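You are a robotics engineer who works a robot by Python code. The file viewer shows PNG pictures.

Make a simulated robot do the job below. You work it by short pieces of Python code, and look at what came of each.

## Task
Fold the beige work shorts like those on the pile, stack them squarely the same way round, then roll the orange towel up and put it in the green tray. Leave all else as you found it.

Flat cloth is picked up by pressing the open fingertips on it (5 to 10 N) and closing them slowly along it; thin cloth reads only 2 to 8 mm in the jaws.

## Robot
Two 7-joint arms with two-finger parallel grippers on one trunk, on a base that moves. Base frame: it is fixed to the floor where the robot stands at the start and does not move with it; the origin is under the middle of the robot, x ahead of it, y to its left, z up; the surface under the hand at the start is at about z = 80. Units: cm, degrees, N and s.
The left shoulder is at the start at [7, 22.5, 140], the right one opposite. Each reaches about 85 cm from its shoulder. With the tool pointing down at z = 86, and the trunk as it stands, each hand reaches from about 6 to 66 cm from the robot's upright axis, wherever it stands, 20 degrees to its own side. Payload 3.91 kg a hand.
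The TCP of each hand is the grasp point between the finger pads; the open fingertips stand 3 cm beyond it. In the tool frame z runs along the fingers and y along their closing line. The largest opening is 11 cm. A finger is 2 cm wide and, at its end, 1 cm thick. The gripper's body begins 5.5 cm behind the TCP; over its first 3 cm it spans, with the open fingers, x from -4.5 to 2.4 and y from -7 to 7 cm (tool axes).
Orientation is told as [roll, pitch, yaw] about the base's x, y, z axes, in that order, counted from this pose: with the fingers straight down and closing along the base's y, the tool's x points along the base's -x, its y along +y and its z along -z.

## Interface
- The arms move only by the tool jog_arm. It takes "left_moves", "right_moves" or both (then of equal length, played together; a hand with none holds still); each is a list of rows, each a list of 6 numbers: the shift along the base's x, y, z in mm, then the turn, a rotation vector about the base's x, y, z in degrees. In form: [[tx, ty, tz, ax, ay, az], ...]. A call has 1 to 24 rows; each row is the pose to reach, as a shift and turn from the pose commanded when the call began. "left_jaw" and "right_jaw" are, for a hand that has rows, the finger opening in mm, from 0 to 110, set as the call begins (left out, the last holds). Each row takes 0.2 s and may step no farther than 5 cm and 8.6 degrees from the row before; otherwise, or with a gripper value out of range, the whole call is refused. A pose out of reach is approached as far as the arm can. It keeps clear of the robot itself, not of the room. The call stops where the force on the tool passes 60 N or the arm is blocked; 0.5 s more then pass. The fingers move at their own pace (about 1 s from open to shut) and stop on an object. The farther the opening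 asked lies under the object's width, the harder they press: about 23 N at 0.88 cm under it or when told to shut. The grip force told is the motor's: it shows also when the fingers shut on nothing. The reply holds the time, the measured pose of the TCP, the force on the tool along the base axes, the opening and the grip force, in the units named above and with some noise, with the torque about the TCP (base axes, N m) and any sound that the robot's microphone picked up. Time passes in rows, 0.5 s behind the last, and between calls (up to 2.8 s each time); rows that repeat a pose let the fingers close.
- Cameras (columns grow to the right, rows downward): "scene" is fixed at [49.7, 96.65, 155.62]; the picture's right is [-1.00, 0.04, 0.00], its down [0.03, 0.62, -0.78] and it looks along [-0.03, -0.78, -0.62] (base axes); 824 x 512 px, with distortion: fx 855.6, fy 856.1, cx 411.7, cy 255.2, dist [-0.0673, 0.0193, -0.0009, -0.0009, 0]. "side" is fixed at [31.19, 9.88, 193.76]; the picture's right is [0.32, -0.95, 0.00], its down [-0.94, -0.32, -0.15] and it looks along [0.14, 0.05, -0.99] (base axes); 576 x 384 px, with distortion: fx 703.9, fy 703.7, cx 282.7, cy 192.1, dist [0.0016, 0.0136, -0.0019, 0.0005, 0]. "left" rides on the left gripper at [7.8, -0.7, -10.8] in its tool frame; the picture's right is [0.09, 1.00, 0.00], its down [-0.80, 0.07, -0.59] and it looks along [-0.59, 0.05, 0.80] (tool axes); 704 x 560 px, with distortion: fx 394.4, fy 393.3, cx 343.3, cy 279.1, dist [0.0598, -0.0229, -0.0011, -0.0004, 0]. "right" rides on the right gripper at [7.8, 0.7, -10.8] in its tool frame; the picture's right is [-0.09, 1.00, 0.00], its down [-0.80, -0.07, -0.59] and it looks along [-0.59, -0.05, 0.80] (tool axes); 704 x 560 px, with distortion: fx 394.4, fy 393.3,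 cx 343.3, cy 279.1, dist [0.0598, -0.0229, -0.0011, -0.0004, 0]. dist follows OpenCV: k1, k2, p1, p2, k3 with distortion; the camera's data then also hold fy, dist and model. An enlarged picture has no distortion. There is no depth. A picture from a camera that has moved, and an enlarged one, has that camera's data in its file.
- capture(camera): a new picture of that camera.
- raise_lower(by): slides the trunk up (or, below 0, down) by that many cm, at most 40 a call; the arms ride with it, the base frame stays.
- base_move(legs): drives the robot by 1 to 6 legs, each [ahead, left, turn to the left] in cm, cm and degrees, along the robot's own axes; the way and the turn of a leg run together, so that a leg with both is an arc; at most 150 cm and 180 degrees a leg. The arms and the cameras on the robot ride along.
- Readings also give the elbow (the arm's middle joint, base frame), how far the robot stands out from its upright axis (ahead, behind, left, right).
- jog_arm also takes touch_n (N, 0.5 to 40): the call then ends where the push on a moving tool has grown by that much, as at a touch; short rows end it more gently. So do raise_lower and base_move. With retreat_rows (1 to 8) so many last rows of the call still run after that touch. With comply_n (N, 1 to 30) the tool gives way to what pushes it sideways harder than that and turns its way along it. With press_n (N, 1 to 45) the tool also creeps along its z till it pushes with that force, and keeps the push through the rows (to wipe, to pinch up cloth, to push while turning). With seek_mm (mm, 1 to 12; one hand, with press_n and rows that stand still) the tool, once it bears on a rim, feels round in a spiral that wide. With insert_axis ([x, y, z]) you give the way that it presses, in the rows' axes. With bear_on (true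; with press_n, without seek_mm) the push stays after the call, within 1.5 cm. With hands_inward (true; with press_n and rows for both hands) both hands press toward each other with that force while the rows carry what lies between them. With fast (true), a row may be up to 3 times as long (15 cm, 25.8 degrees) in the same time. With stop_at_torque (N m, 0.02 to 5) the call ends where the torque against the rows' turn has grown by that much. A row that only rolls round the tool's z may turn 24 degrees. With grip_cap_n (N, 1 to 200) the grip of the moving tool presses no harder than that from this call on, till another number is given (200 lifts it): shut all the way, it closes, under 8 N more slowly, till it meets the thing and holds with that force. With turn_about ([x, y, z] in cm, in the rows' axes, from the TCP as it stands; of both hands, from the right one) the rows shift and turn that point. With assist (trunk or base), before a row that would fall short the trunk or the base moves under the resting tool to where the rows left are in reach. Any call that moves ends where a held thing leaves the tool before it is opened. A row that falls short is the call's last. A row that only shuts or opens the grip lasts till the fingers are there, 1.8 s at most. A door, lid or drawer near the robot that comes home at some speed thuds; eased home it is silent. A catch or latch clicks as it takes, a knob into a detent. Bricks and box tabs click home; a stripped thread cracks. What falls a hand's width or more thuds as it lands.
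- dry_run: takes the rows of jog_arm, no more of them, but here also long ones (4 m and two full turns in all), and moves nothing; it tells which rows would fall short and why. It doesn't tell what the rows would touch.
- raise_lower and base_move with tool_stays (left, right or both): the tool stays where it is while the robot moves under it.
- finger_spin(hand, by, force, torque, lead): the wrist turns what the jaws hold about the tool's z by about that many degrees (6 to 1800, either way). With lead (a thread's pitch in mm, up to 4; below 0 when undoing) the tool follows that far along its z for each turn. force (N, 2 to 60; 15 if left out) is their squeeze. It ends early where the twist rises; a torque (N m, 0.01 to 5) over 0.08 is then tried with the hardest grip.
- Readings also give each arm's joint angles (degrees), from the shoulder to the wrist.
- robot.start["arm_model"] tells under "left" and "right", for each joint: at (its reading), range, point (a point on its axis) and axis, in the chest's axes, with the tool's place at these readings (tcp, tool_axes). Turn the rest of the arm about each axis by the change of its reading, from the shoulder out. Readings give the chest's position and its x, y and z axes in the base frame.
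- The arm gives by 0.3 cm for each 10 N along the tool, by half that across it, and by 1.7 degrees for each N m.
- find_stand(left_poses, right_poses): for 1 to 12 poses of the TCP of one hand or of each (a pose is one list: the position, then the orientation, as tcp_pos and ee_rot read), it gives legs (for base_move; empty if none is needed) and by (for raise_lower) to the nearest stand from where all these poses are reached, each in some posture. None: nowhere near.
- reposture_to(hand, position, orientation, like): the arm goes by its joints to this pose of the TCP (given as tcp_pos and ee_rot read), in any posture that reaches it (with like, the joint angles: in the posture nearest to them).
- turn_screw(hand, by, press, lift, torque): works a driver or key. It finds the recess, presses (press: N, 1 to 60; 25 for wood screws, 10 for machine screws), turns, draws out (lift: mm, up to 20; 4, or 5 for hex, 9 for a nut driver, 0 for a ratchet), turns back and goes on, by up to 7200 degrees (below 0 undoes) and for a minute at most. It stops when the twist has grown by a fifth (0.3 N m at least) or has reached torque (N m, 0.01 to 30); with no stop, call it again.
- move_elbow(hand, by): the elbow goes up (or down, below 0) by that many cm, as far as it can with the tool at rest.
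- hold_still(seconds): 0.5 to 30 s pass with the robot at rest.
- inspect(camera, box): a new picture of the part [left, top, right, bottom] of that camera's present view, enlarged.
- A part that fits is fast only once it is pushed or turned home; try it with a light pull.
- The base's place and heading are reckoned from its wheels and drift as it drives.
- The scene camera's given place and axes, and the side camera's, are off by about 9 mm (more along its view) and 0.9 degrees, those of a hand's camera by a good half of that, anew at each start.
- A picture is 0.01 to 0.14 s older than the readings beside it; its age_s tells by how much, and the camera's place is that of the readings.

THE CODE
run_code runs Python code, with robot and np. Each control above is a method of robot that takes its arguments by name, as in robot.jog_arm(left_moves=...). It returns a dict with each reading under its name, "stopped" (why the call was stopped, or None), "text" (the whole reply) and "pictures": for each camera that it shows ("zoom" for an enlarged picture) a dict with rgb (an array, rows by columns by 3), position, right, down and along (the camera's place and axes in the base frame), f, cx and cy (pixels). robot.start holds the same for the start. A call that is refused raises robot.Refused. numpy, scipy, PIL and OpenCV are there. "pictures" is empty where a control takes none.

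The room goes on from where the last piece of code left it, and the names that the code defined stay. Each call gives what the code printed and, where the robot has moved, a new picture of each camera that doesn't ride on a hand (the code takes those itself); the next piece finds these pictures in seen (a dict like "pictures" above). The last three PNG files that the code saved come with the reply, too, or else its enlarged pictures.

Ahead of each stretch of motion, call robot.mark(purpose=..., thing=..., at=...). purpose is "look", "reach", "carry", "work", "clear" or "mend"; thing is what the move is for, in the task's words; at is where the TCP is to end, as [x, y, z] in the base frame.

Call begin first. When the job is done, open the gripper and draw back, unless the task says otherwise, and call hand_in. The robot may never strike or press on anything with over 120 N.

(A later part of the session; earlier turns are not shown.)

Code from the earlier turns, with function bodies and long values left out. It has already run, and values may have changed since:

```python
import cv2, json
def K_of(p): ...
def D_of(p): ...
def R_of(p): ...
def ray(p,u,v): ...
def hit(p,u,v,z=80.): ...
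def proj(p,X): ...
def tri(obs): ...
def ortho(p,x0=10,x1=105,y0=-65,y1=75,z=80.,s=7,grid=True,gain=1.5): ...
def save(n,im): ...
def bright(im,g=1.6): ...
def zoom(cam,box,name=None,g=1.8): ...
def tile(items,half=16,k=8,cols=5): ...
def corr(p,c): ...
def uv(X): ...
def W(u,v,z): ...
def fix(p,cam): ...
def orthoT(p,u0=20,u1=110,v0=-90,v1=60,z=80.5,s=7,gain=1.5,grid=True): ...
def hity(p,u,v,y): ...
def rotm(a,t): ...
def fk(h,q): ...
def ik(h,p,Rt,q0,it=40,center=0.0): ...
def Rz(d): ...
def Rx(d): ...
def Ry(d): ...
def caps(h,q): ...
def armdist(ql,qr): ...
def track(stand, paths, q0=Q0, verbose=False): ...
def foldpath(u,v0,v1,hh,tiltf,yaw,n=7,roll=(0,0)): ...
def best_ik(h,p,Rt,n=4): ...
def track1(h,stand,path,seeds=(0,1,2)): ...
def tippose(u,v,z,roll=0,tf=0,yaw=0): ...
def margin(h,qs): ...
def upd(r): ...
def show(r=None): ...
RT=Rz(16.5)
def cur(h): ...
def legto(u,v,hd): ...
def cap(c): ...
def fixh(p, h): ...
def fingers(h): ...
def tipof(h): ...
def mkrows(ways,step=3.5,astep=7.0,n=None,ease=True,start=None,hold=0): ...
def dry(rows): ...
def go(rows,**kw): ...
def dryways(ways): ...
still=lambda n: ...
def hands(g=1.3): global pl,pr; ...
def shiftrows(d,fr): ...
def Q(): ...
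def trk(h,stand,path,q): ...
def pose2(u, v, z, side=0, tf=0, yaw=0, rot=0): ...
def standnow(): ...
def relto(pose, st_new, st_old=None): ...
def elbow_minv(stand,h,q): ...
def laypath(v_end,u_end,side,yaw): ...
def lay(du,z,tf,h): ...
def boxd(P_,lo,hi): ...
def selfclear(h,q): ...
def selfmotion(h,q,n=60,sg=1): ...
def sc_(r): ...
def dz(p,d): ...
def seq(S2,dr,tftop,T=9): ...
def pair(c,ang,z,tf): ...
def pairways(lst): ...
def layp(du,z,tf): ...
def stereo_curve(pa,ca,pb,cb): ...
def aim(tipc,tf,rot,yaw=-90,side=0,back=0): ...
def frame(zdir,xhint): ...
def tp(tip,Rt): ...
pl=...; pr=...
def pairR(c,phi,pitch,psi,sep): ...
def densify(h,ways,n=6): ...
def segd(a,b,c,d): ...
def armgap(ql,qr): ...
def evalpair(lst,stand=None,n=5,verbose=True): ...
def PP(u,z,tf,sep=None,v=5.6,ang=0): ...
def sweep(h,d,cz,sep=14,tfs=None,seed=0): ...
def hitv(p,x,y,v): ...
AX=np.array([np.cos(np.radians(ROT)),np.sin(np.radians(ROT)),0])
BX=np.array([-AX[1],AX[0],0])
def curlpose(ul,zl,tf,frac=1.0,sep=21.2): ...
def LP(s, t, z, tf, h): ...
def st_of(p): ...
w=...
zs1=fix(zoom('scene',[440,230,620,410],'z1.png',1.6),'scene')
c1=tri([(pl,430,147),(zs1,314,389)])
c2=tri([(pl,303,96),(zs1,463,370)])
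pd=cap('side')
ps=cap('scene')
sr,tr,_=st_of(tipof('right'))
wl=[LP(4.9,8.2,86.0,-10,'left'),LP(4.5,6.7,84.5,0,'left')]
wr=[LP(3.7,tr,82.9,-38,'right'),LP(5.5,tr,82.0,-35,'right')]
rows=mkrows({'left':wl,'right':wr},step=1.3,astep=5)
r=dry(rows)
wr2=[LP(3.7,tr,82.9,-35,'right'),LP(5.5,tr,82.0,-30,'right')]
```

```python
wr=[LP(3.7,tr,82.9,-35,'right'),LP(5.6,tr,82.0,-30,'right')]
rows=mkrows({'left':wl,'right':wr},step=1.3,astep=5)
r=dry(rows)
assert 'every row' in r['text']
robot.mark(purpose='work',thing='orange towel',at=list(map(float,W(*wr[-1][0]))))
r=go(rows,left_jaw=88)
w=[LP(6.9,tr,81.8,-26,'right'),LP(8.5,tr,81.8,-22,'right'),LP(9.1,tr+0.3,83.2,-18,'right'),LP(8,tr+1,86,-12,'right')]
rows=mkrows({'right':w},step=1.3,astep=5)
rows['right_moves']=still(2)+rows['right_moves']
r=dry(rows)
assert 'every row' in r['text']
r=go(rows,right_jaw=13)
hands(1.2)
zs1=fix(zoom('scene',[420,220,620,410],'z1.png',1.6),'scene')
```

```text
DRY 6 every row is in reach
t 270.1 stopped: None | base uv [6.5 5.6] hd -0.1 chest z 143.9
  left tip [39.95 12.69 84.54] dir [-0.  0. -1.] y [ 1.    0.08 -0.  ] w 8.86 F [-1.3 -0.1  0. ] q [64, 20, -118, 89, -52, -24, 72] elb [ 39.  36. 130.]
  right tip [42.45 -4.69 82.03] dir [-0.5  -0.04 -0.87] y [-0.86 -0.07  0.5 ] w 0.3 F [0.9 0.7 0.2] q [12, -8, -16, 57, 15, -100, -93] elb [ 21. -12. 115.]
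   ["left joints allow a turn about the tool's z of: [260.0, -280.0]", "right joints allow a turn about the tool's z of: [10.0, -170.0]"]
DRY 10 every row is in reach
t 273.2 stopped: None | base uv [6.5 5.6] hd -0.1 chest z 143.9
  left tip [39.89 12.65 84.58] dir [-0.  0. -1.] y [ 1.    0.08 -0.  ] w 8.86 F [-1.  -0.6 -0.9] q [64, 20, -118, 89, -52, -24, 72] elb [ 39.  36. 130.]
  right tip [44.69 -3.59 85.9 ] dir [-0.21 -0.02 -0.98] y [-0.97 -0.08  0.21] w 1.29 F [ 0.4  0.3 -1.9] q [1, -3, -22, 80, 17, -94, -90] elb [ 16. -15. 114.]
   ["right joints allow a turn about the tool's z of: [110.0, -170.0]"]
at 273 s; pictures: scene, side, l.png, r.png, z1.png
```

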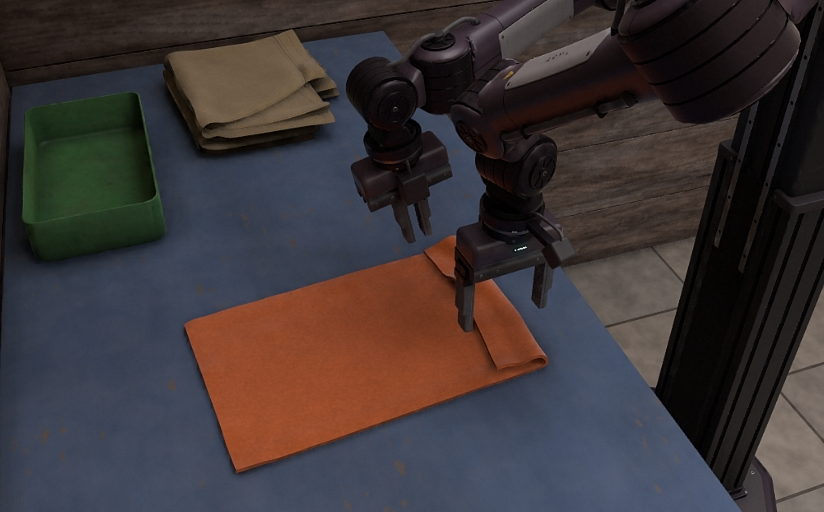

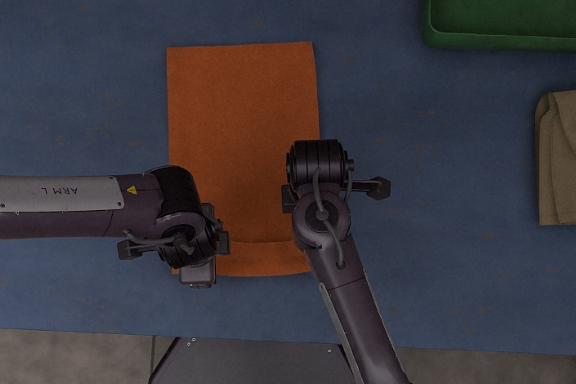

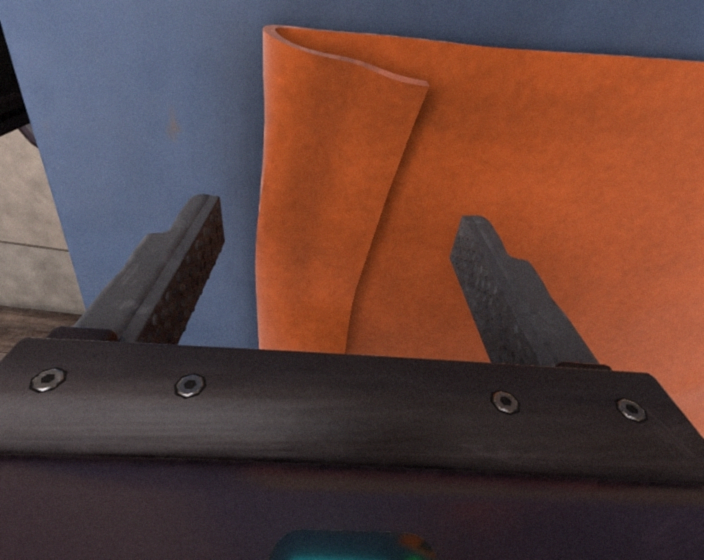

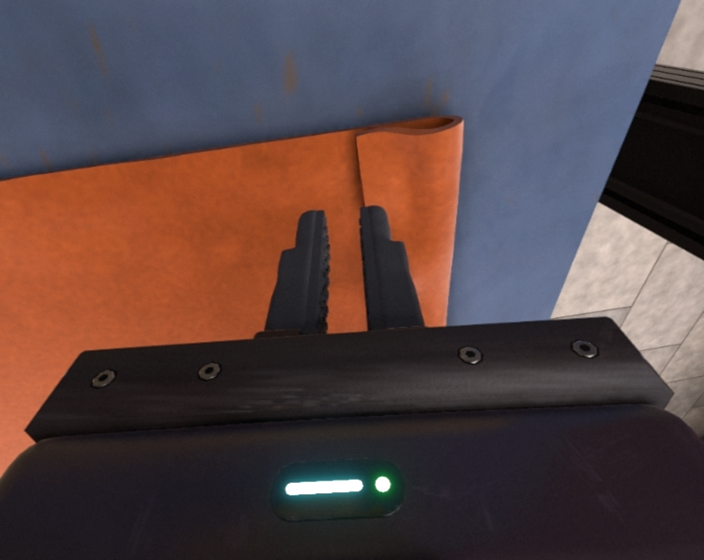

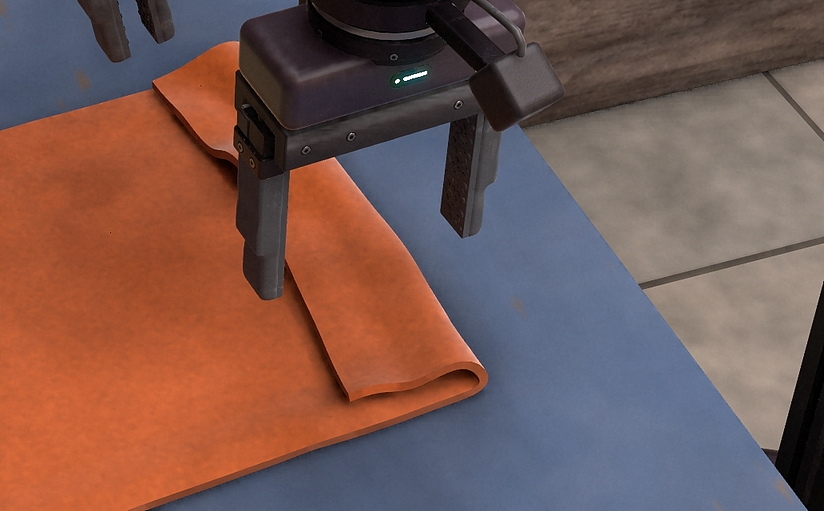

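```python
def orthoS(p,s0,s1,t0,t1,z,sc=20,g=1.4):
    ss=np.arange(s1,s0,-1/sc);tt=np.arange(t1,t0,-1/sc);Tt,Ss=np.meshgrid(tt,ss)
    X=np.array([36,5.6,0])+Ss.ravel()[:,None]*AX+Tt.ravel()[:,None]*BX+np.array([0,0,z])
    q=proj(p,X@RT.T).astype(np.float32)
    im=bright(cv2.remap(p['rgb'],q[:,0].reshape(Ss.shape),q[:,1].reshape(Ss.shape),cv2.INTER_CUBIC),g);ov=im.copy()
    for x in range(int(np.ceil(s0/2))*2,int(s1)+1,2):
        r_=int(round((s1-x)*sc));cv2.line(ov,(0,r_),(im.shape[1],r_),(255,255,255),1)
    for y in range(int(np.ceil(t0/5))*5,int(t1)+1,5):
        c_=int(round((t1-y)*sc));cv2.line(ov,(c_,0),(c_,im.shape[0]),(255,255,255),1)
    im=cv2.addWeighted(im,0.78,ov,0.22,0)
    for x in range(int(np.ceil(s0/2))*2,int(s1)+1,2): cv2.putText(im,str(x),(2,int(round((s1-x)*sc))-2),0,0.4,(255,255,0),1)
    for y in range(int(np.ceil(t0/5))*5,int(t1)+1,5): cv2.putText(im,str(y),(int(round((t1-y)*sc))+2,12),0,0.4,(255,255,0),1)
    return im
pd=cap('side')
a1=orthoS(pl,-4,12,-16,16,81.2);a2=orthoS(pr,-4,12,-16,16,81.2);a3=orthoS(pd,-4,12,-16,16,81.2)
save('o.png',np.vstack([a1,a2,a3]))
```

```text
at 273 s; pictures: o.png
```

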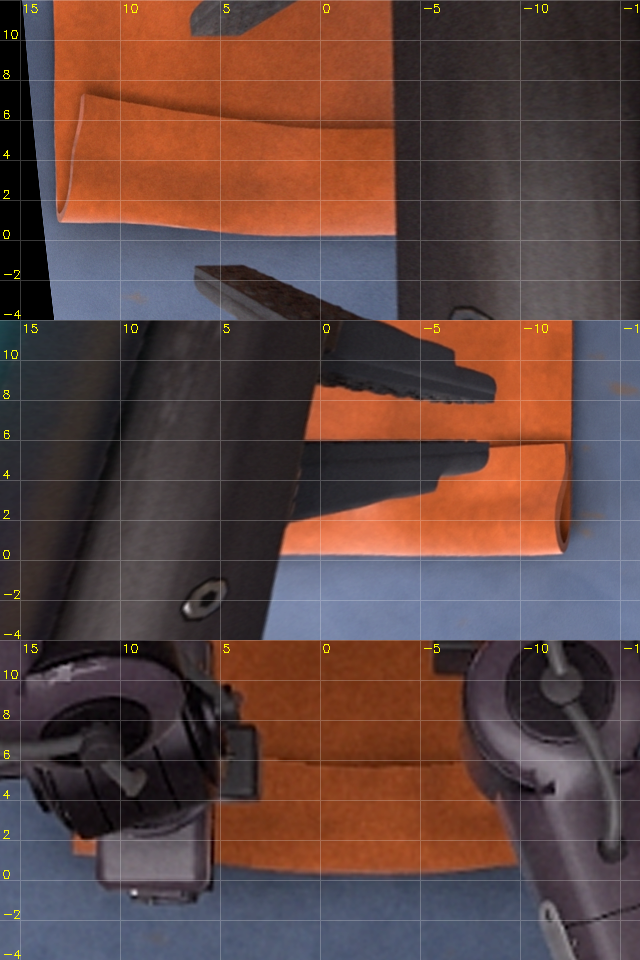

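```python
robot.mark(purpose='reach',thing='orange towel',at=list(map(float,W(*LP(3.2,-6,80.6,0,'right')[0]))))
r=upd(robot.move_elbow(hand='right',by=16));show(r);print(r['text'][:300])
```

```text
t 274.4 stopped: None | base uv [6.5 5.6] hd -0.1 chest z 143.96
  left tip [39.94 12.68 84.57] dir [-0.  0. -1.] y [ 1.    0.08 -0.  ] w 8.86 F [-1.1  0.4 -0.3] q [64, 20, -118, 89, -52, -24, 72] elb [ 39.  36. 130.]
  right tip [44.73 -3.52 85.91] dir [-0.21 -0.01 -0.98] y [-0.97 -0.08  0.21] w 1.29 F [ 0.3 -1.4 -0.5] q [6, -5, -29, 73, 59, -94, -125] elb [ 18. -13. 115.]
   ['right hand out of reach, approached as far as the arm can: row 1']
t: 274.4
left_tcp_pos: [34.69, 23.5, 87.57]
left_ee_rot: [0.0, 0.1, -68.7]
left_ft_force: [-1.2, 0.1, -0.3]
left_ft_torque: [-0.08, -0.05, -0.04]
left_gripper_width: 8.86
left_grasp_force: 0.0
left_joint angles: [63.9, 19.9, -118.4, 89.3, -51.9, -24.2, 72.4]
left_elbow: [26.8, 46.0, 130.5]
right_tcp
at 274 s; pictures: scene, side
```

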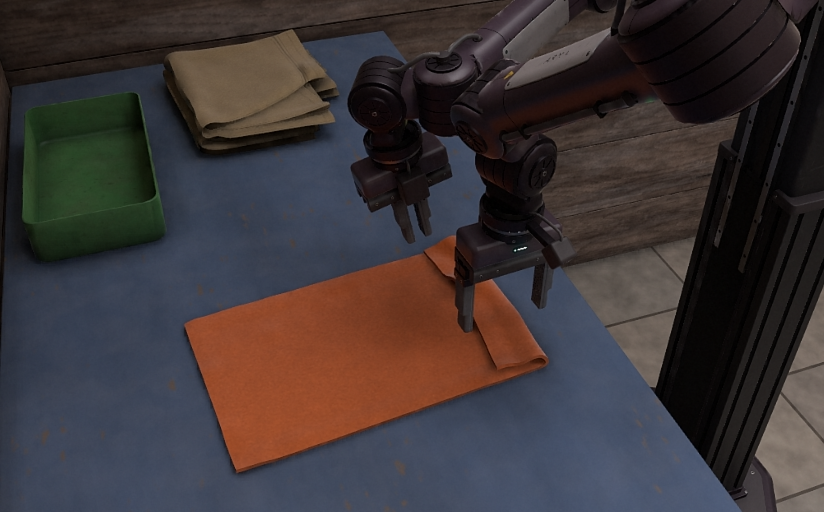

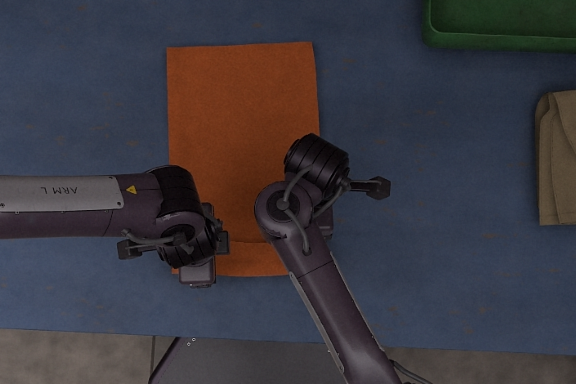

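```python
def worldfk(h,q,stand=None):
    su,sv,sh,cz=stand or standnow();Rb=Rz(sh);o=np.array([su,sv,cz])+Rb@[0.5,0,0]
    x,Rm,ps_,_=fk(h,q);return o+Rb@x,Rb@Rm
def lowest(p,Rm,w=8):
    pts=[[x,y,3] for x in(-1,1) for y in(-w/2-1,w/2+1)]+[[x,y,-5.5] for x in(-4.5,2.4) for y in(-7,7)]+[[10,0,-10]]
    return min((p+Rm@np.array(a,float))[2] for a in pts)
def simj(h,qa,qb,n=12,w=1.3):
    other='left' if h=='right' else 'right'
    for f in np.linspace(0,1,n+1):
        q=qa+(qb-qa)*f;p,Rm=worldfk(h,q)
        g=armgap(Q()['left'],q) if h=='right' else armgap(q,Q()['right'])
        print('  %.2f'%f,st_of(p+3*Rm[:,2]).round(1),'dir',Rm[:,2].round(2),'low %.1f gap %.1f'%(lowest(p,Rm,w),g),np.round(selfclear(h,q),1))
tgt=LP(3.5,-7,88,0,'right')
e_,qs=trk('right',standnow(),[tgt],Q()['left']);qb=qs[0];print(e_,qb.round())
simj('right',Q()['right'],qb)
```

```text
0.00158118430760321 [  62.   23. -110.   94.  -60.  -27.   64.]
  0.00 [ 8.3 -9.8 86.2] dir [-0.2  -0.01 -0.98] low 85.8 gap 2.9 [ 5.8 15.6]
  0.08 [15.  -9.1 89.1] dir [ 0.01 -0.11 -0.99] low 89.0 gap 1.8 [ 6.2 15. ]
  0.17 [20.8 -6.9 92.6] dir [ 0.22 -0.14 -0.96] low 92.1 gap 0.8 [ 7.  14.3]
  0.25 [25.1 -3.4 96.1] dir [ 0.42 -0.11 -0.9 ] low 95.3 gap -0.1 [ 8.  13.6]
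  0.33 [27.6  0.9 99.2] dir [ 0.56 -0.02 -0.83] low 98.2 gap -0.7 [ 9.2 13. ]
  0.42 [ 28.2   5.4 101.2] dir [ 0.64  0.09 -0.76] low 100.1 gap -1.5 [10.3 12.5]
  0.50 [ 26.9   9.3 101.8] dir [ 0.66  0.22 -0.72] low 100.6 gap -2.5 [11.4 12.4]
  0.58 [ 24.1  12.  100.8] dir [ 0.61  0.33 -0.72] low 99.6 gap -3.7 [12.6 12.6]
  0.67 [20.3 12.8 98.5] dir [ 0.52  0.39 -0.76] low 97.3 gap -4.6 [13.5 13.1]
  0.75 [16.  11.2 95.4] dir [ 0.4   0.39 -0.83] low 94.3 gap -5.6 [14.5 13.8]
  0.83 [11.6  7.2 92.1] dir [ 0.26  0.32 -0.91] low 91.3 gap -5.8 [15.1 14.7]
  0.92 [ 7.4  1.  89.4] dir [ 0.13  0.19 -0.97] low 88.9 gap -2.2 [15.9 15.5]
  1.00 [ 3.5 -7.  88. ] dir [ 0.  0. -1.] low 88.0 gap 3.8 [16.5 16.3]
at 274 s; pictures: none, as the robot has not moved
```

```python
def selfcurve(h,q0,sign,n=80,ds=4.0):
    x0,R0_,_,_=fk(h,q0);q=np.array(q0,float);out=[q.copy()];prev=None
    for k in range(n):
        x,Rm,ps_,axs=fk(h,q);J=np.vstack([np.cross(axs,x-ps_).T,20*axs.T]);nv=np.linalg.svd(J)[2][-1]
        if prev is None: nv=nv*np.sign(nv[6])*sign
        elif nv@prev<0: nv=-nv
        prev=nv;q,e=ik(h,x0,R0_,q+nv*ds)
        if e>0.2:break
        out.append(q.copy())
    return out
sc=selfcurve('right',Q()['right'],+1,90,5)
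for k,q in enumerate(sc):
    if k%4==0: print(k,q.round().astype(int),'elb z %.1f'%(fk('right',q)[2][3][2]+144),'gap %.1f'%armgap(Q()['left'],q),np.round(selfclear('right',q),1))
```

```text
0 [   6   -5  -29   73   59  -94 -125] elb z 114.6 gap 2.9 [ 5.8 15.6]
4 [   4   -4  -27   77   44  -94 -112] elb z 114.4 gap 4.4 [ 6.5 14.8]
8 [  2  -3 -25  79  29 -94 -99] elb z 114.2 gap 6.0 [ 6.9 14. ]
12 [  1  -3 -21  81  14 -94 -87] elb z 114.1 gap 7.2 [ 7.2 13. ]
16 [  1  -3 -18  81  -2 -94 -75] elb z 114.1 gap 7.5 [ 7.5 12. ]
20 [  1  -4 -14  80 -17 -94 -63] elb z 114.2 gap 7.5 [ 7.6 11. ]
24 [  2  -4 -11  79 -32 -94 -51] elb z 114.2 gap 7.5 [ 7.6 10. ]
28 [  4  -5  -8  76 -47 -94 -38] elb z 114.4 gap 7.5 [7.4 9. ]
32 [  7  -5  -6  72 -62 -94 -25] elb z 114.6 gap 7.5 [7.2 8.2]
36 [ 11  -5  -6  68 -75 -93 -12] elb z 115.0 gap 7.5 [7.2 7.8]
40 [ 13  -4  -7  65 -81 -91  -6] elb z 115.3 gap 7.5 [7.4 7.9]
44 [ 13  -4  -7  65 -81 -91  -6] elb z 115.3 gap 7.5 [7.5 7.9]
48 [ 13  -4  -7  65 -81 -91  -6] elb z 115.3 gap 7.5 [7.5 7.9]
52 [ 13  -4  -7  65 -81 -91  -6] elb z 115.3 gap 7.5 [7.5 7.9]
56 [ 13  -4  -7  65 -81 -91  -6] elb z 115.3 gap 7.5 [7.5 7.9]
60 [ 13  -4  -7  65 -81 -91  -6] elb z 115.3 gap 7.5 [7.5 7.9]
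64 [ 13  -4  -7  65 -81 -91  -6] elb z 115.3 gap 7.5 [7.5 7.9]
68 [ 13  -4  -7  65 -81 -91  -6] elb z 115.3 gap 7.5 [7.5 7.9]
72 [ 13  -4  -7  65 -81 -91  -6] elb z 115.3 gap 7.5 [7.5 7.9]
76 [ 13  -4  -7  65 -81 -91  -6] elb z 115.3 gap 7.5 [7.5 7.9]
80 [ 13  -4  -7  65 -81 -91  -6] elb z 115.3 gap 7.5 [7.5 7.9]
84 [ 13  -4  -7  65 -81 -91  -6] elb z 115.3 gap 7.5 [7.5 7.9]
88 [ 13  -4  -7  65 -81 -91  -6] elb z 115.3 gap 7.5 [7.5 7.9]
at 274 s; pictures: none, as the robot has not moved
```

```python
TL,TR=7.0,-6.4
w={'left':[LP(4.1,TL,83.6,0,'left'),LP(3.75,TL,82.8,0,'left')],'right':[LP(5,TR-1,85.3,-5,'right'),LP(3.25,TR,82.8,0,'right')]}
dry(mkrows(w,step=1.5,astep=5))
for tfe in (-30,-35):
    dryways({'left':w['left']+[LP(3.7,TL,80.6,0,'left'),LP(1.0,TL,80.6,0,'left'),LP(0,TL,81.4,tfe,'left'),LP(4,TL,82.4,tfe+10,'left')],
         'right':w['right']+[LP(3.2,TR,80.6,0,'right'),LP(1.0,TR,80.6,0,'right'),LP(0,TR,81.4,tfe,'right'),LP(4,TR,82.4,tfe+10,'right')]})
```

```text
DRY 7 every row is in reach
DRY every row is in reach
DRY right hand would fall short: row 5, 6 (row 5: the arm would meet the robot's body; short by 0.2 cm and 7.0 degrees; another posture of the arm reaches the last pose; with assist the robot looks for a place from which the rows are in reach)
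at 274 s; pictures: scene, side
```

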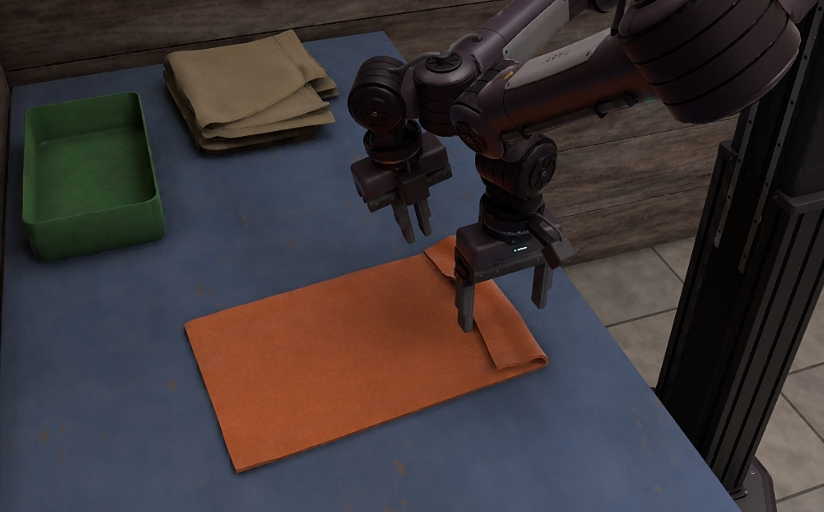

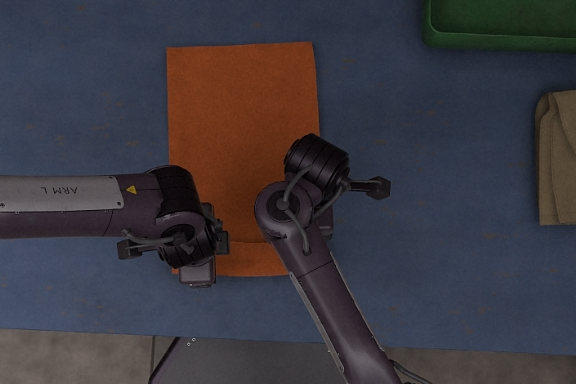

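```python
w={'left':w['left']+[LP(3.75,TL,80.75,0,'left')],'right':w['right']+[LP(3.25,TR,80.75,0,'right')]}
rows=mkrows(w,step=1.2,astep=5)
r=dry(rows)
assert 'every row' in r['text']
robot.mark(purpose='reach',thing='orange towel',at=list(map(float,W(*w['left'][-1][0]))))
r=go(rows,left_jaw=74,right_jaw=74)
hands(1.2)
zs1=fix(zoom('scene',[440,250,600,400],'z1.png',1.6),'scene')
```

```text
DRY 10 every row is in reach
t 277.6 stopped: None | base uv [6.5 5.6] hd -0.1 chest z 144.0
  left tip [39.14 12.79 80.71] dir [-0. -0. -1.] y [ 1.    0.07 -0.  ] w 7.45 F [0.5 0.6 1.6] q [60, 17, -121, 82, -46, -23, 69] elb [ 38.  35. 129.]
  right tip [39.75 -0.53 80.77] dir [-0. -0. -1.] y [-1.   -0.08  0.  ] w 7.36 F [ 1.8 -0.5 -1.7] q [-11, -3, -29, 83, 28, -73, -94] elb [  9. -14. 114.]
   ["left joints allow a turn about the tool's z of: [260.0, -270.0]", "right joints allow a turn about the tool's z of: [20.0, -250.0]"]
at 278 s; pictures: scene, side, l.png, r.png, z1.png
```

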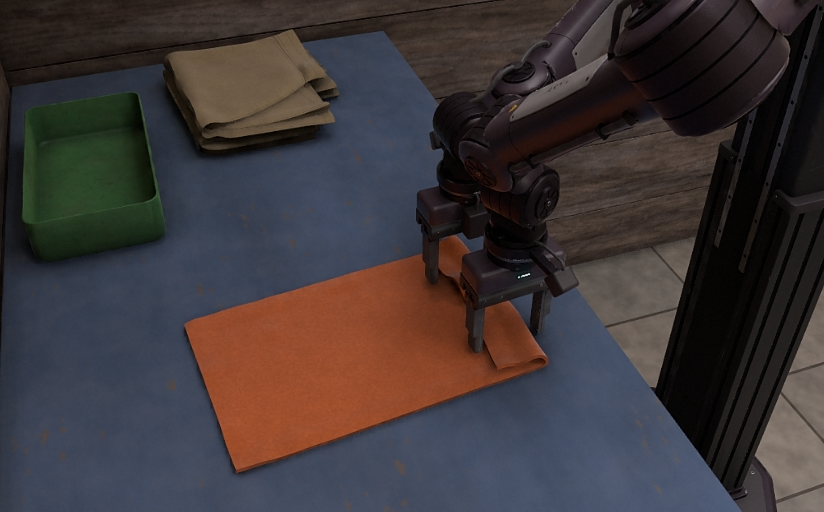

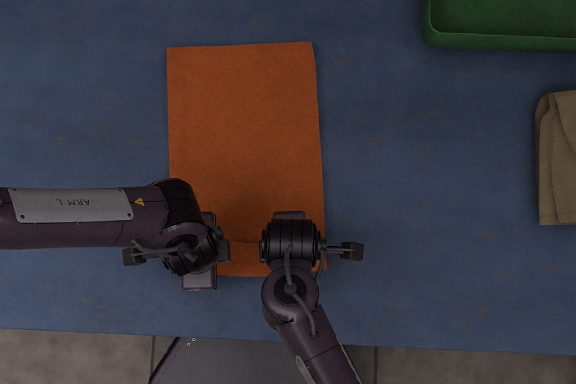

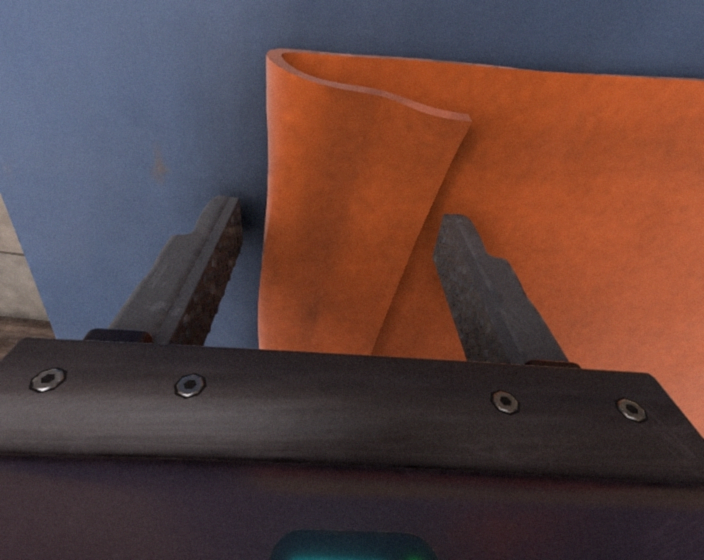

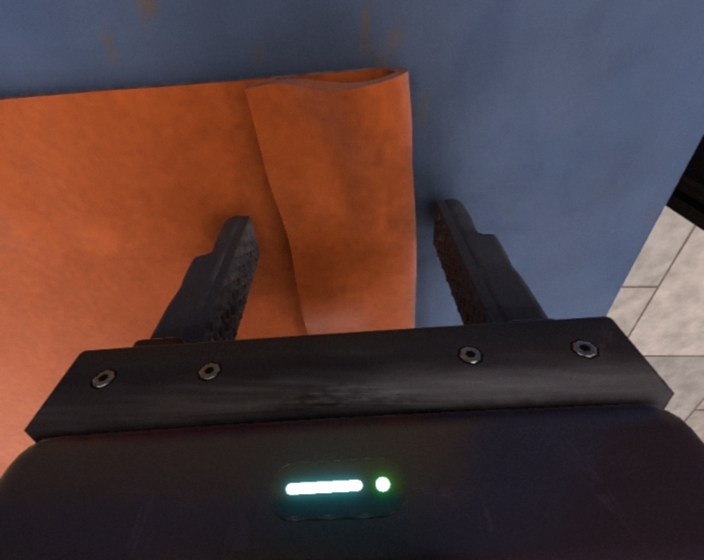

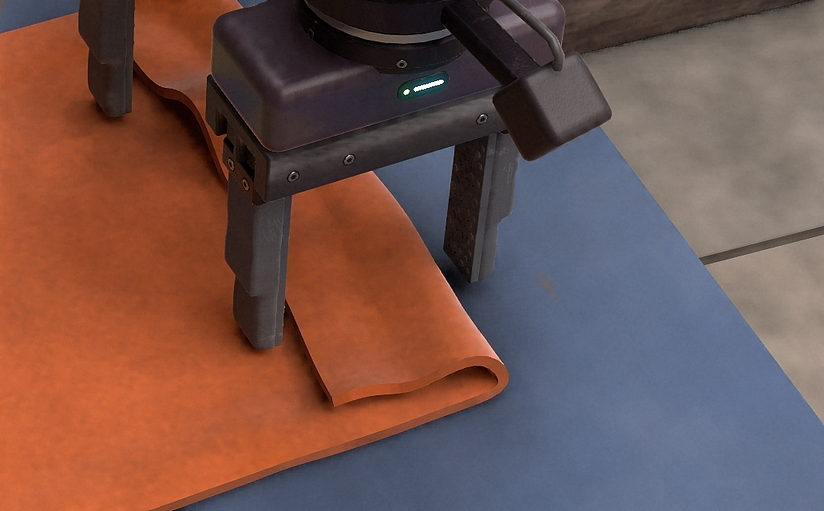

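```python
fr=np.clip((np.arange(1,22)-1)/19,0,1)
rows={'left_moves':shiftrows(AX*-2.35+[0,0,-0.08],fr),'right_moves':shiftrows(AX*-1.95+[0,0,-0.12],fr)}
robot.mark(purpose='work',thing='orange towel',at=list(map(float,W(*LP(1.4,TL,80.65,0,'left')[0]))))
r=go(rows,left_jaw=20,right_jaw=20,grip_cap_n=7.5)
hands(1.2)
zs1=fix(zoom('scene',[440,250,600,400],'z1.png',1.6),'scene')
```

```text
t 286.1 stopped: None | base uv [6.5 5.6] hd -0.1 chest z 143.95
  left tip [36.8  12.67 80.65] dir [-0.  0. -1.] y [ 1.    0.07 -0.  ] w 1.98 F [-0.4  0.3 -0.6] q [59, 18, -121, 86, -46, -27, 70] elb [ 38.  36. 128.]
  right tip [37.81 -0.69 80.62] dir [-0.   -0.01 -1.  ] y [-1.   -0.08  0.  ] w 2.0 F [ 2.4  0.3 -1.3] q [-14, -2, -30, 86, 31, -72, -95] elb [  8. -15. 114.]
   ["left joints allow a turn about the tool's z of: [260.0, -270.0]", "right joints allow a turn about the tool's z of: [20.0, -250.0]"]
at 286 s; pictures: scene, side, l.png, r.png, z1.png
```

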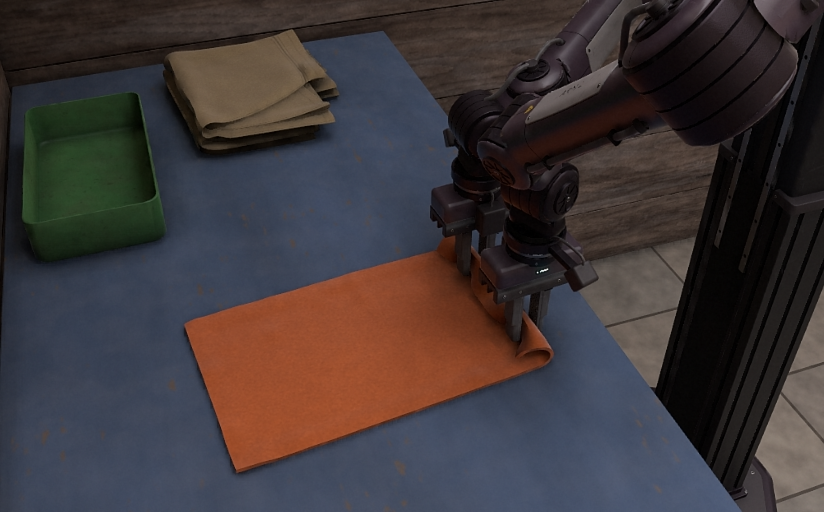

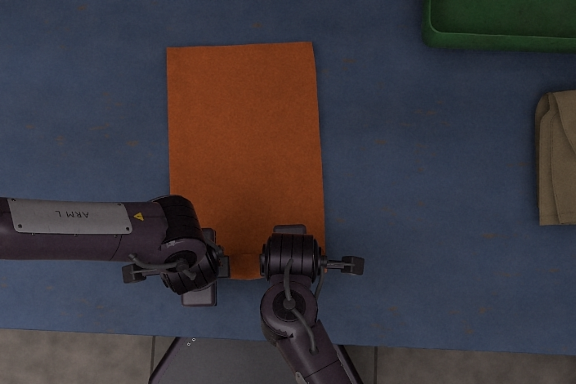

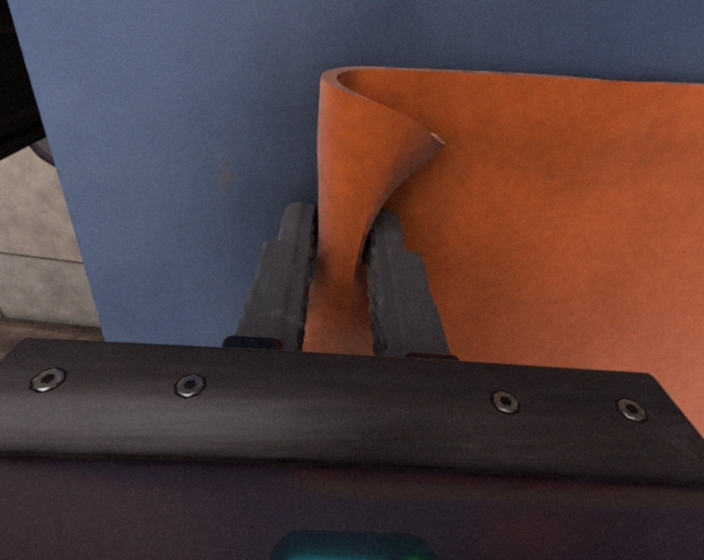

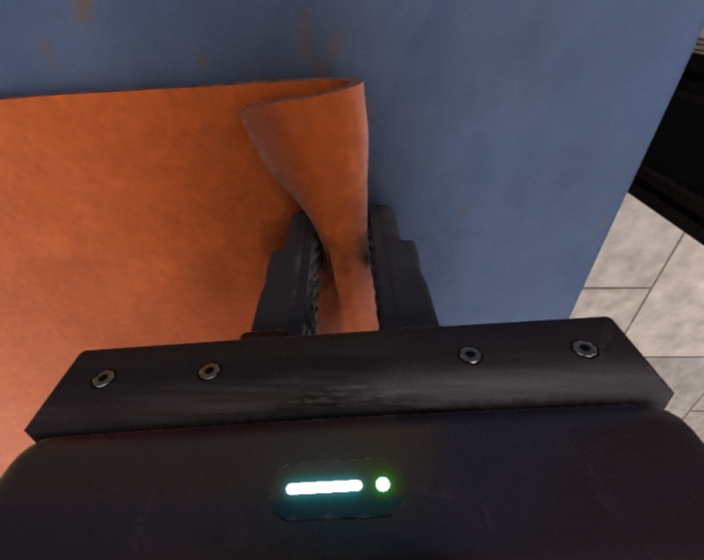

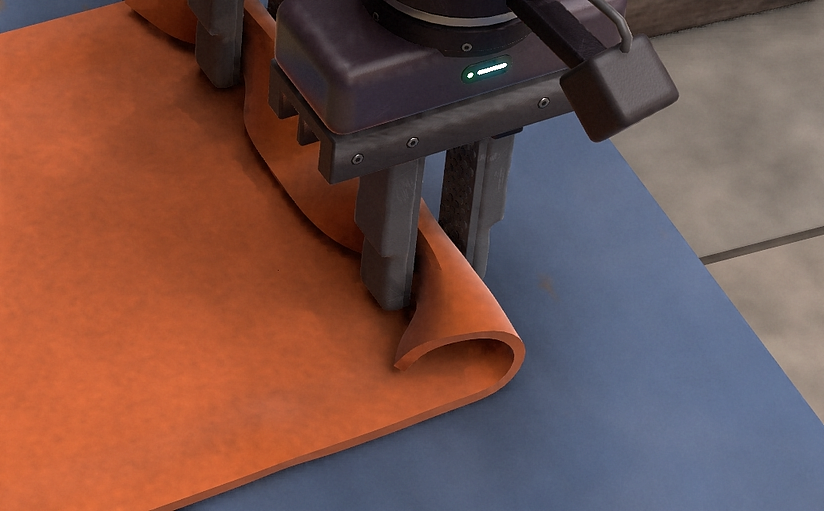

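```python
def both(s,z,tf,ds=0): return {'left':LP(s+ds,TL,z,tf,'left'),'right':LP(s-ds,TR,z,tf,'right')}
lst=[both(1.0,81.7,-12),both(0.2,82.0,-30)]
rows=mkrows(pairways(lst),step=1.3,astep=5.5)
for h in rows: rows[h]=still(6)+rows[h]
r=dry(rows)
assert 'every row' in r['text']
robot.mark(purpose='work',thing='orange towel',at=list(map(float,W(*lst[-1]['left'][0]))))
r=go(rows,left_jaw=0,right_jaw=0,grip_cap_n=7.5)
hands(1.2)
zs1=fix(zoom('scene',[440,250,600,400],'z1.png',1.6),'scene')
```

```text
DRY 13 every row is in reach
t 290.4 stopped: None | base uv [6.5 5.6] hd -0.1 chest z 143.92
  left tip [35.69 12.55 82.01] dir [-0.49 -0.05 -0.87] y [ 0.87  0.07 -0.5 ] w 0.62 F [-0.5  0.3 -2.1] q [58, 10, -117, 61, -63, 12, 59] elb [ 38.  31. 128.]
  right tip [36.71 -0.77 82.03] dir [-0.5  -0.04 -0.87] y [-0.86 -0.07  0.5 ] w 0.62 F [ 0.1  1.7 -0.2] q [4, -8, -24, 65, 26, -101, -95] elb [ 17. -12. 114.]
   ["left joints allow a turn about the tool's z of: [250.0, -130.0]", "right joints allow a turn about the tool's z of: [0.0, -60.0]"]
at 290 s; pictures: scene, side, l.png, r.png, z1.png
```

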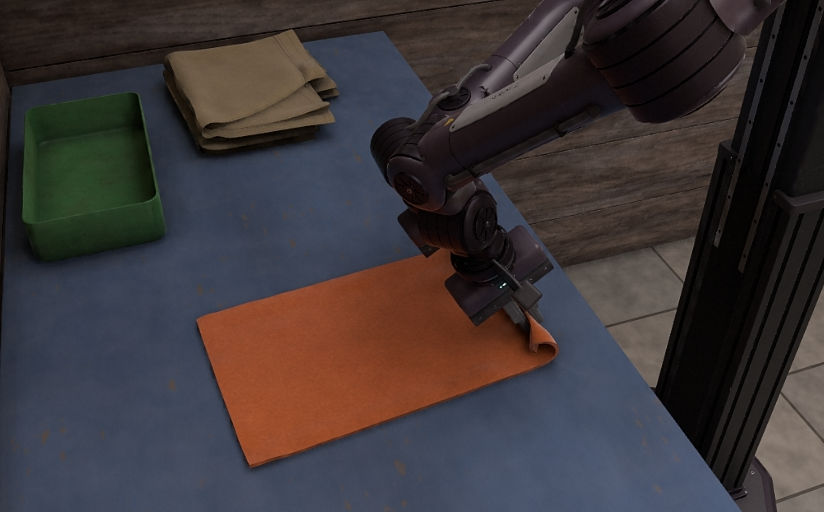

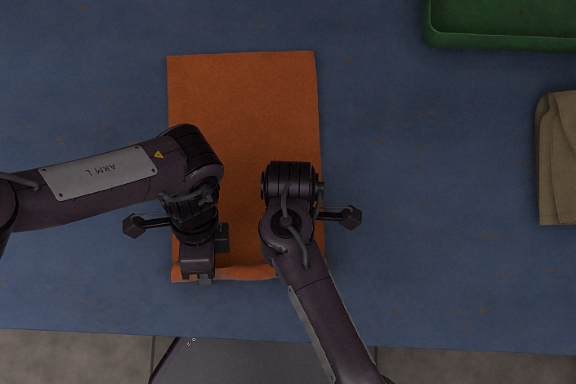

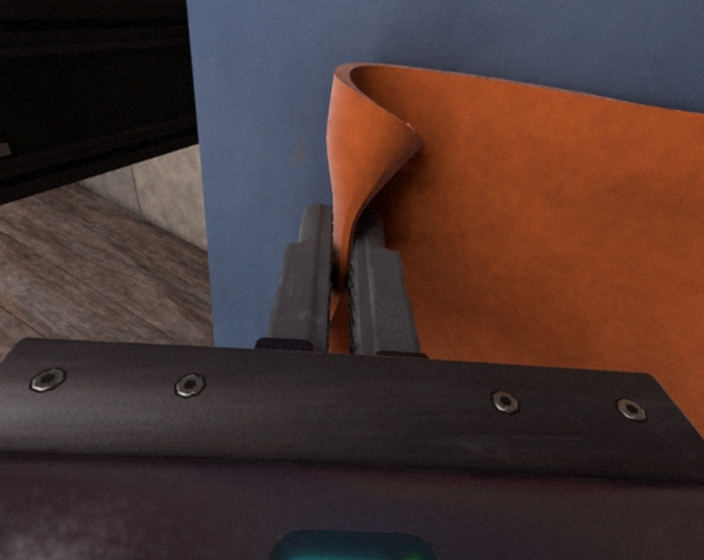

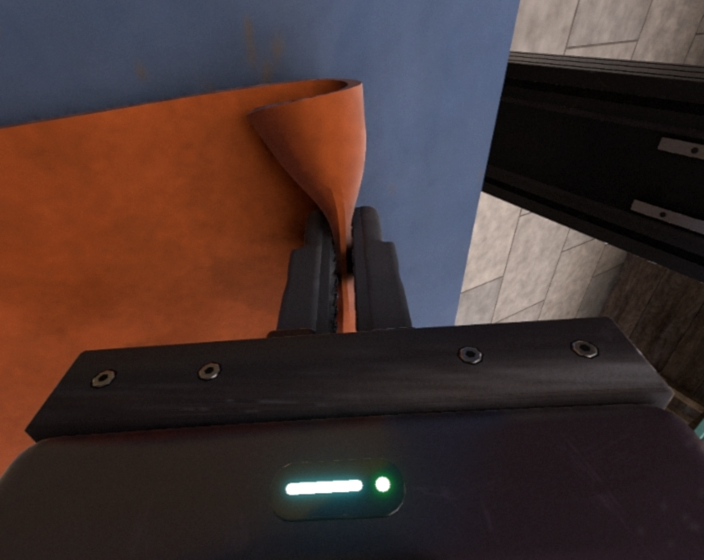

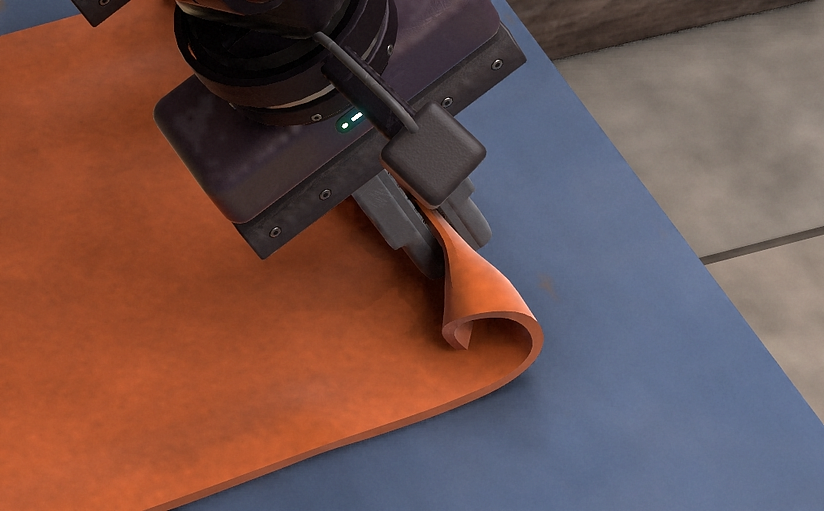

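```python
lst=[both(1.9,81.6,-27)]
rows=mkrows(pairways(lst),step=0.8,astep=5.5)
r=dry(rows); assert 'every row' in r['text']
robot.mark(purpose='work',thing='orange towel',at=list(map(float,W(*both(7,83,-15)['left'][0]))))
r=go(rows)
lst=[both(3.4,81.8,-24),both(5.6,82.0,-20),both(6.8,83.2,-14),both(5.5,86,-5)]
rows=mkrows(pairways(lst),step=1.2,astep=5)
for h in rows: rows[h]=still(2)+rows[h]
r=dry(rows); assert 'every row' in r['text']
r=go(rows,left_jaw=18,right_jaw=18)
hands(1.2)
zs1=fix(zoom('scene',[420,220,620,410],'z1.png',1.6),'scene')
```

```text
DRY 4 every row is in reach
t 292.0 stopped: None | base uv [6.5 5.6] hd -0.1 chest z 143.98
  left tip [37.41 12.76 81.59] dir [-0.46 -0.03 -0.89] y [ 0.89  0.07 -0.46] w 0.62 F [-0.8 -0.3 -1.1] q [59, 9, -117, 59, -62, 12, 58] elb [ 38.  31. 128.]
  right tip [38.36 -0.65 81.6 ] dir [-0.45 -0.03 -0.89] y [-0.89 -0.07  0.46] w 0.62 F [ 0.8  1.9 -1.1] q [4, -8, -21, 65, 13, -98, -85] elb [ 17. -12. 115.]
   ["left joints allow a turn about the tool's z of: [250.0, -130.0]", "right joints allow a turn about the tool's z of: [0.0, -80.0]"]
DRY 11 every row is in reach
t 299.5 stopped: None | base uv [6.5 5.6] hd -0.1 chest z 143.97
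  left tip [40.92 12.97 85.97] dir [-0.08 -0.01 -1.  ] y [ 0.99  0.08 -0.08] w 1.82 F [-1.  -0.1 -0.5] q [66, 20, -117, 87, -55, -16, 71] elb [ 39.  37. 132.]
  right tip [41.95 -0.31 85.99] dir [-0.08 -0.01 -1.  ] y [-0.99 -0.08  0.08] w 1.84 F [ 2.7 -0.5 -1.7] q [-5, 0, -30, 89, 16, -88, -80] elb [ 12. -16. 114.]
   ["left joints allow a turn about the tool's z of: [260.0, -290.0]", "right joints allow a turn about the tool's z of: [100.0, -250.0]"]
at 300 s; pictures: scene, side, l.png, r.png, z1.png
```

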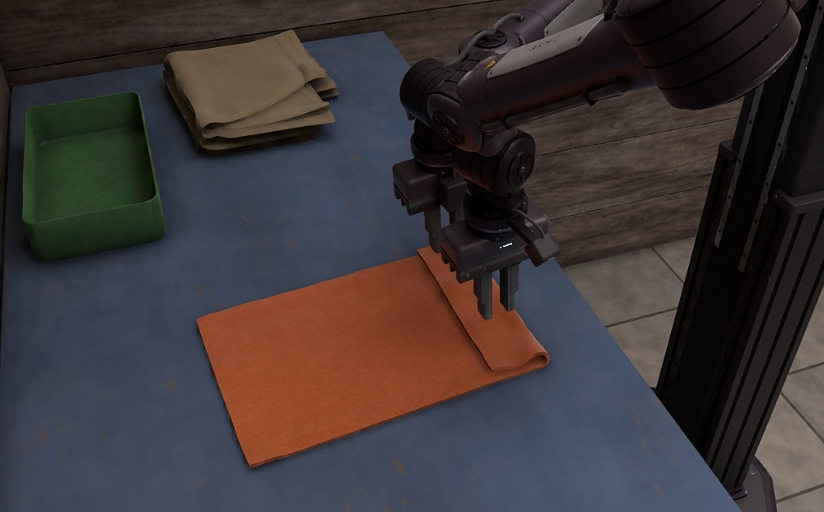

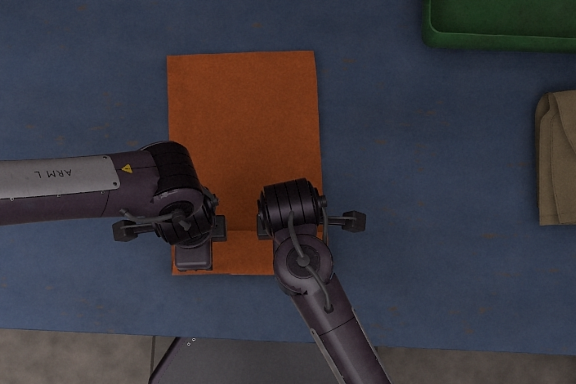

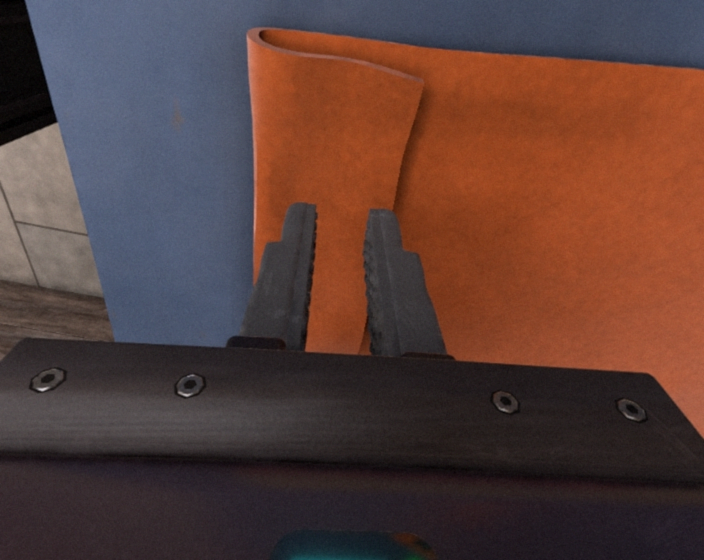

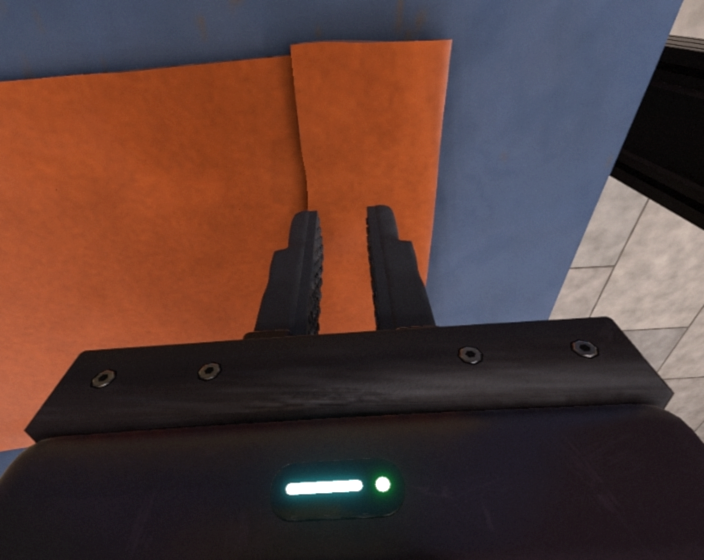

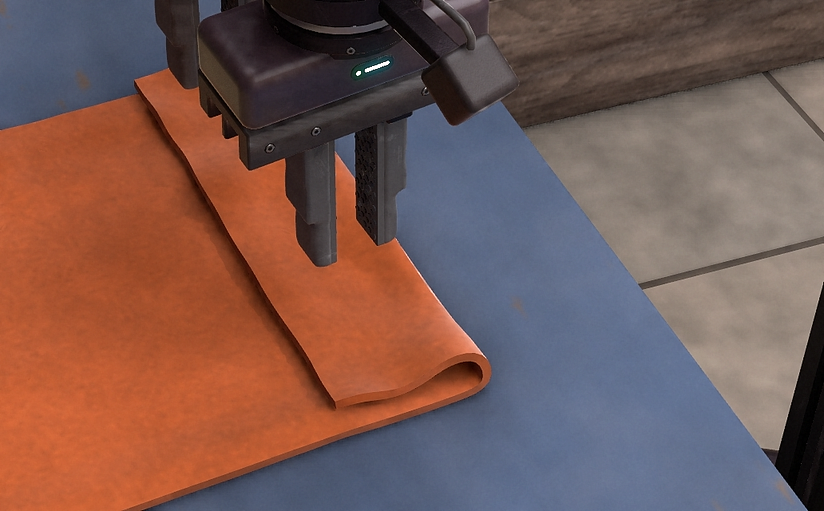

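```python
pd=cap('side')
a1=orthoS(pl,-4,12,-16,16,81.2);a2=orthoS(pr,-4,12,-16,16,81.2);a3=orthoS(pd,-4,12,-16,16,81.2)
save('o.png',np.vstack([a1,a2,a3]))
for nm,(x,y,z) in dict(farL=(166,55,80.4),farR=(314,50,80.4)).items():
    print(nm,st_of(uv(hit(pd,x,y,z))).round(2))
def profile(p,tplane,s0,s1,z0=79,z1=88,sc=50,g=1.5):
    ss=np.arange(s1,s0,-1/sc);zz=np.arange(z1,z0,-1/sc);Ss,Zz=np.meshgrid(ss,zz)
    X=np.array([36,5.6,0])+Ss.ravel()[:,None]*AX+tplane*BX+Zz.ravel()[:,None]*np.array([0,0,1])
    q=proj(p,X@RT.T).astype(np.float32)
    im=bright(cv2.remap(p['rgb'],q[:,0].reshape(Ss.shape),q[:,1].reshape(Ss.shape),cv2.INTER_CUBIC),g);ov=im.copy()
    for x in range(int(np.ceil(s0)),int(s1)+1):
        c_=int(round((s1-x)*sc));cv2.line(ov,(c_,0),(c_,im.shape[0]),(255,255,255),1)
    for y in range(int(np.ceil(z0)),int(z1)+1):
        r_=int(round((z1-y)*sc));cv2.line(ov,(0,r_),(im.shape[1],r_),(255,255,255),1)
    im=cv2.addWeighted(im,0.85,ov,0.15,0)
    for x in range(int(np.ceil(s0)),int(s1)+1): cv2.putText(im,str(x),(int(round((s1-x)*sc))+2,12),0,0.4,(255,255,0),1)
    for y in range(int(np.ceil(z0)),int(z1)+1): cv2.putText(im,str(y),(2,int(round((z1-y)*sc))-2),0,0.4,(255,255,0),1)
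    return im
save('p.png',profile(zs1,12.6,-3,12,79,85))
```

```text
farL [37.87 12.71 80.4 ]
farR [ 37.76 -12.18  80.4 ]
at 300 s; pictures: o.png, p.png
```

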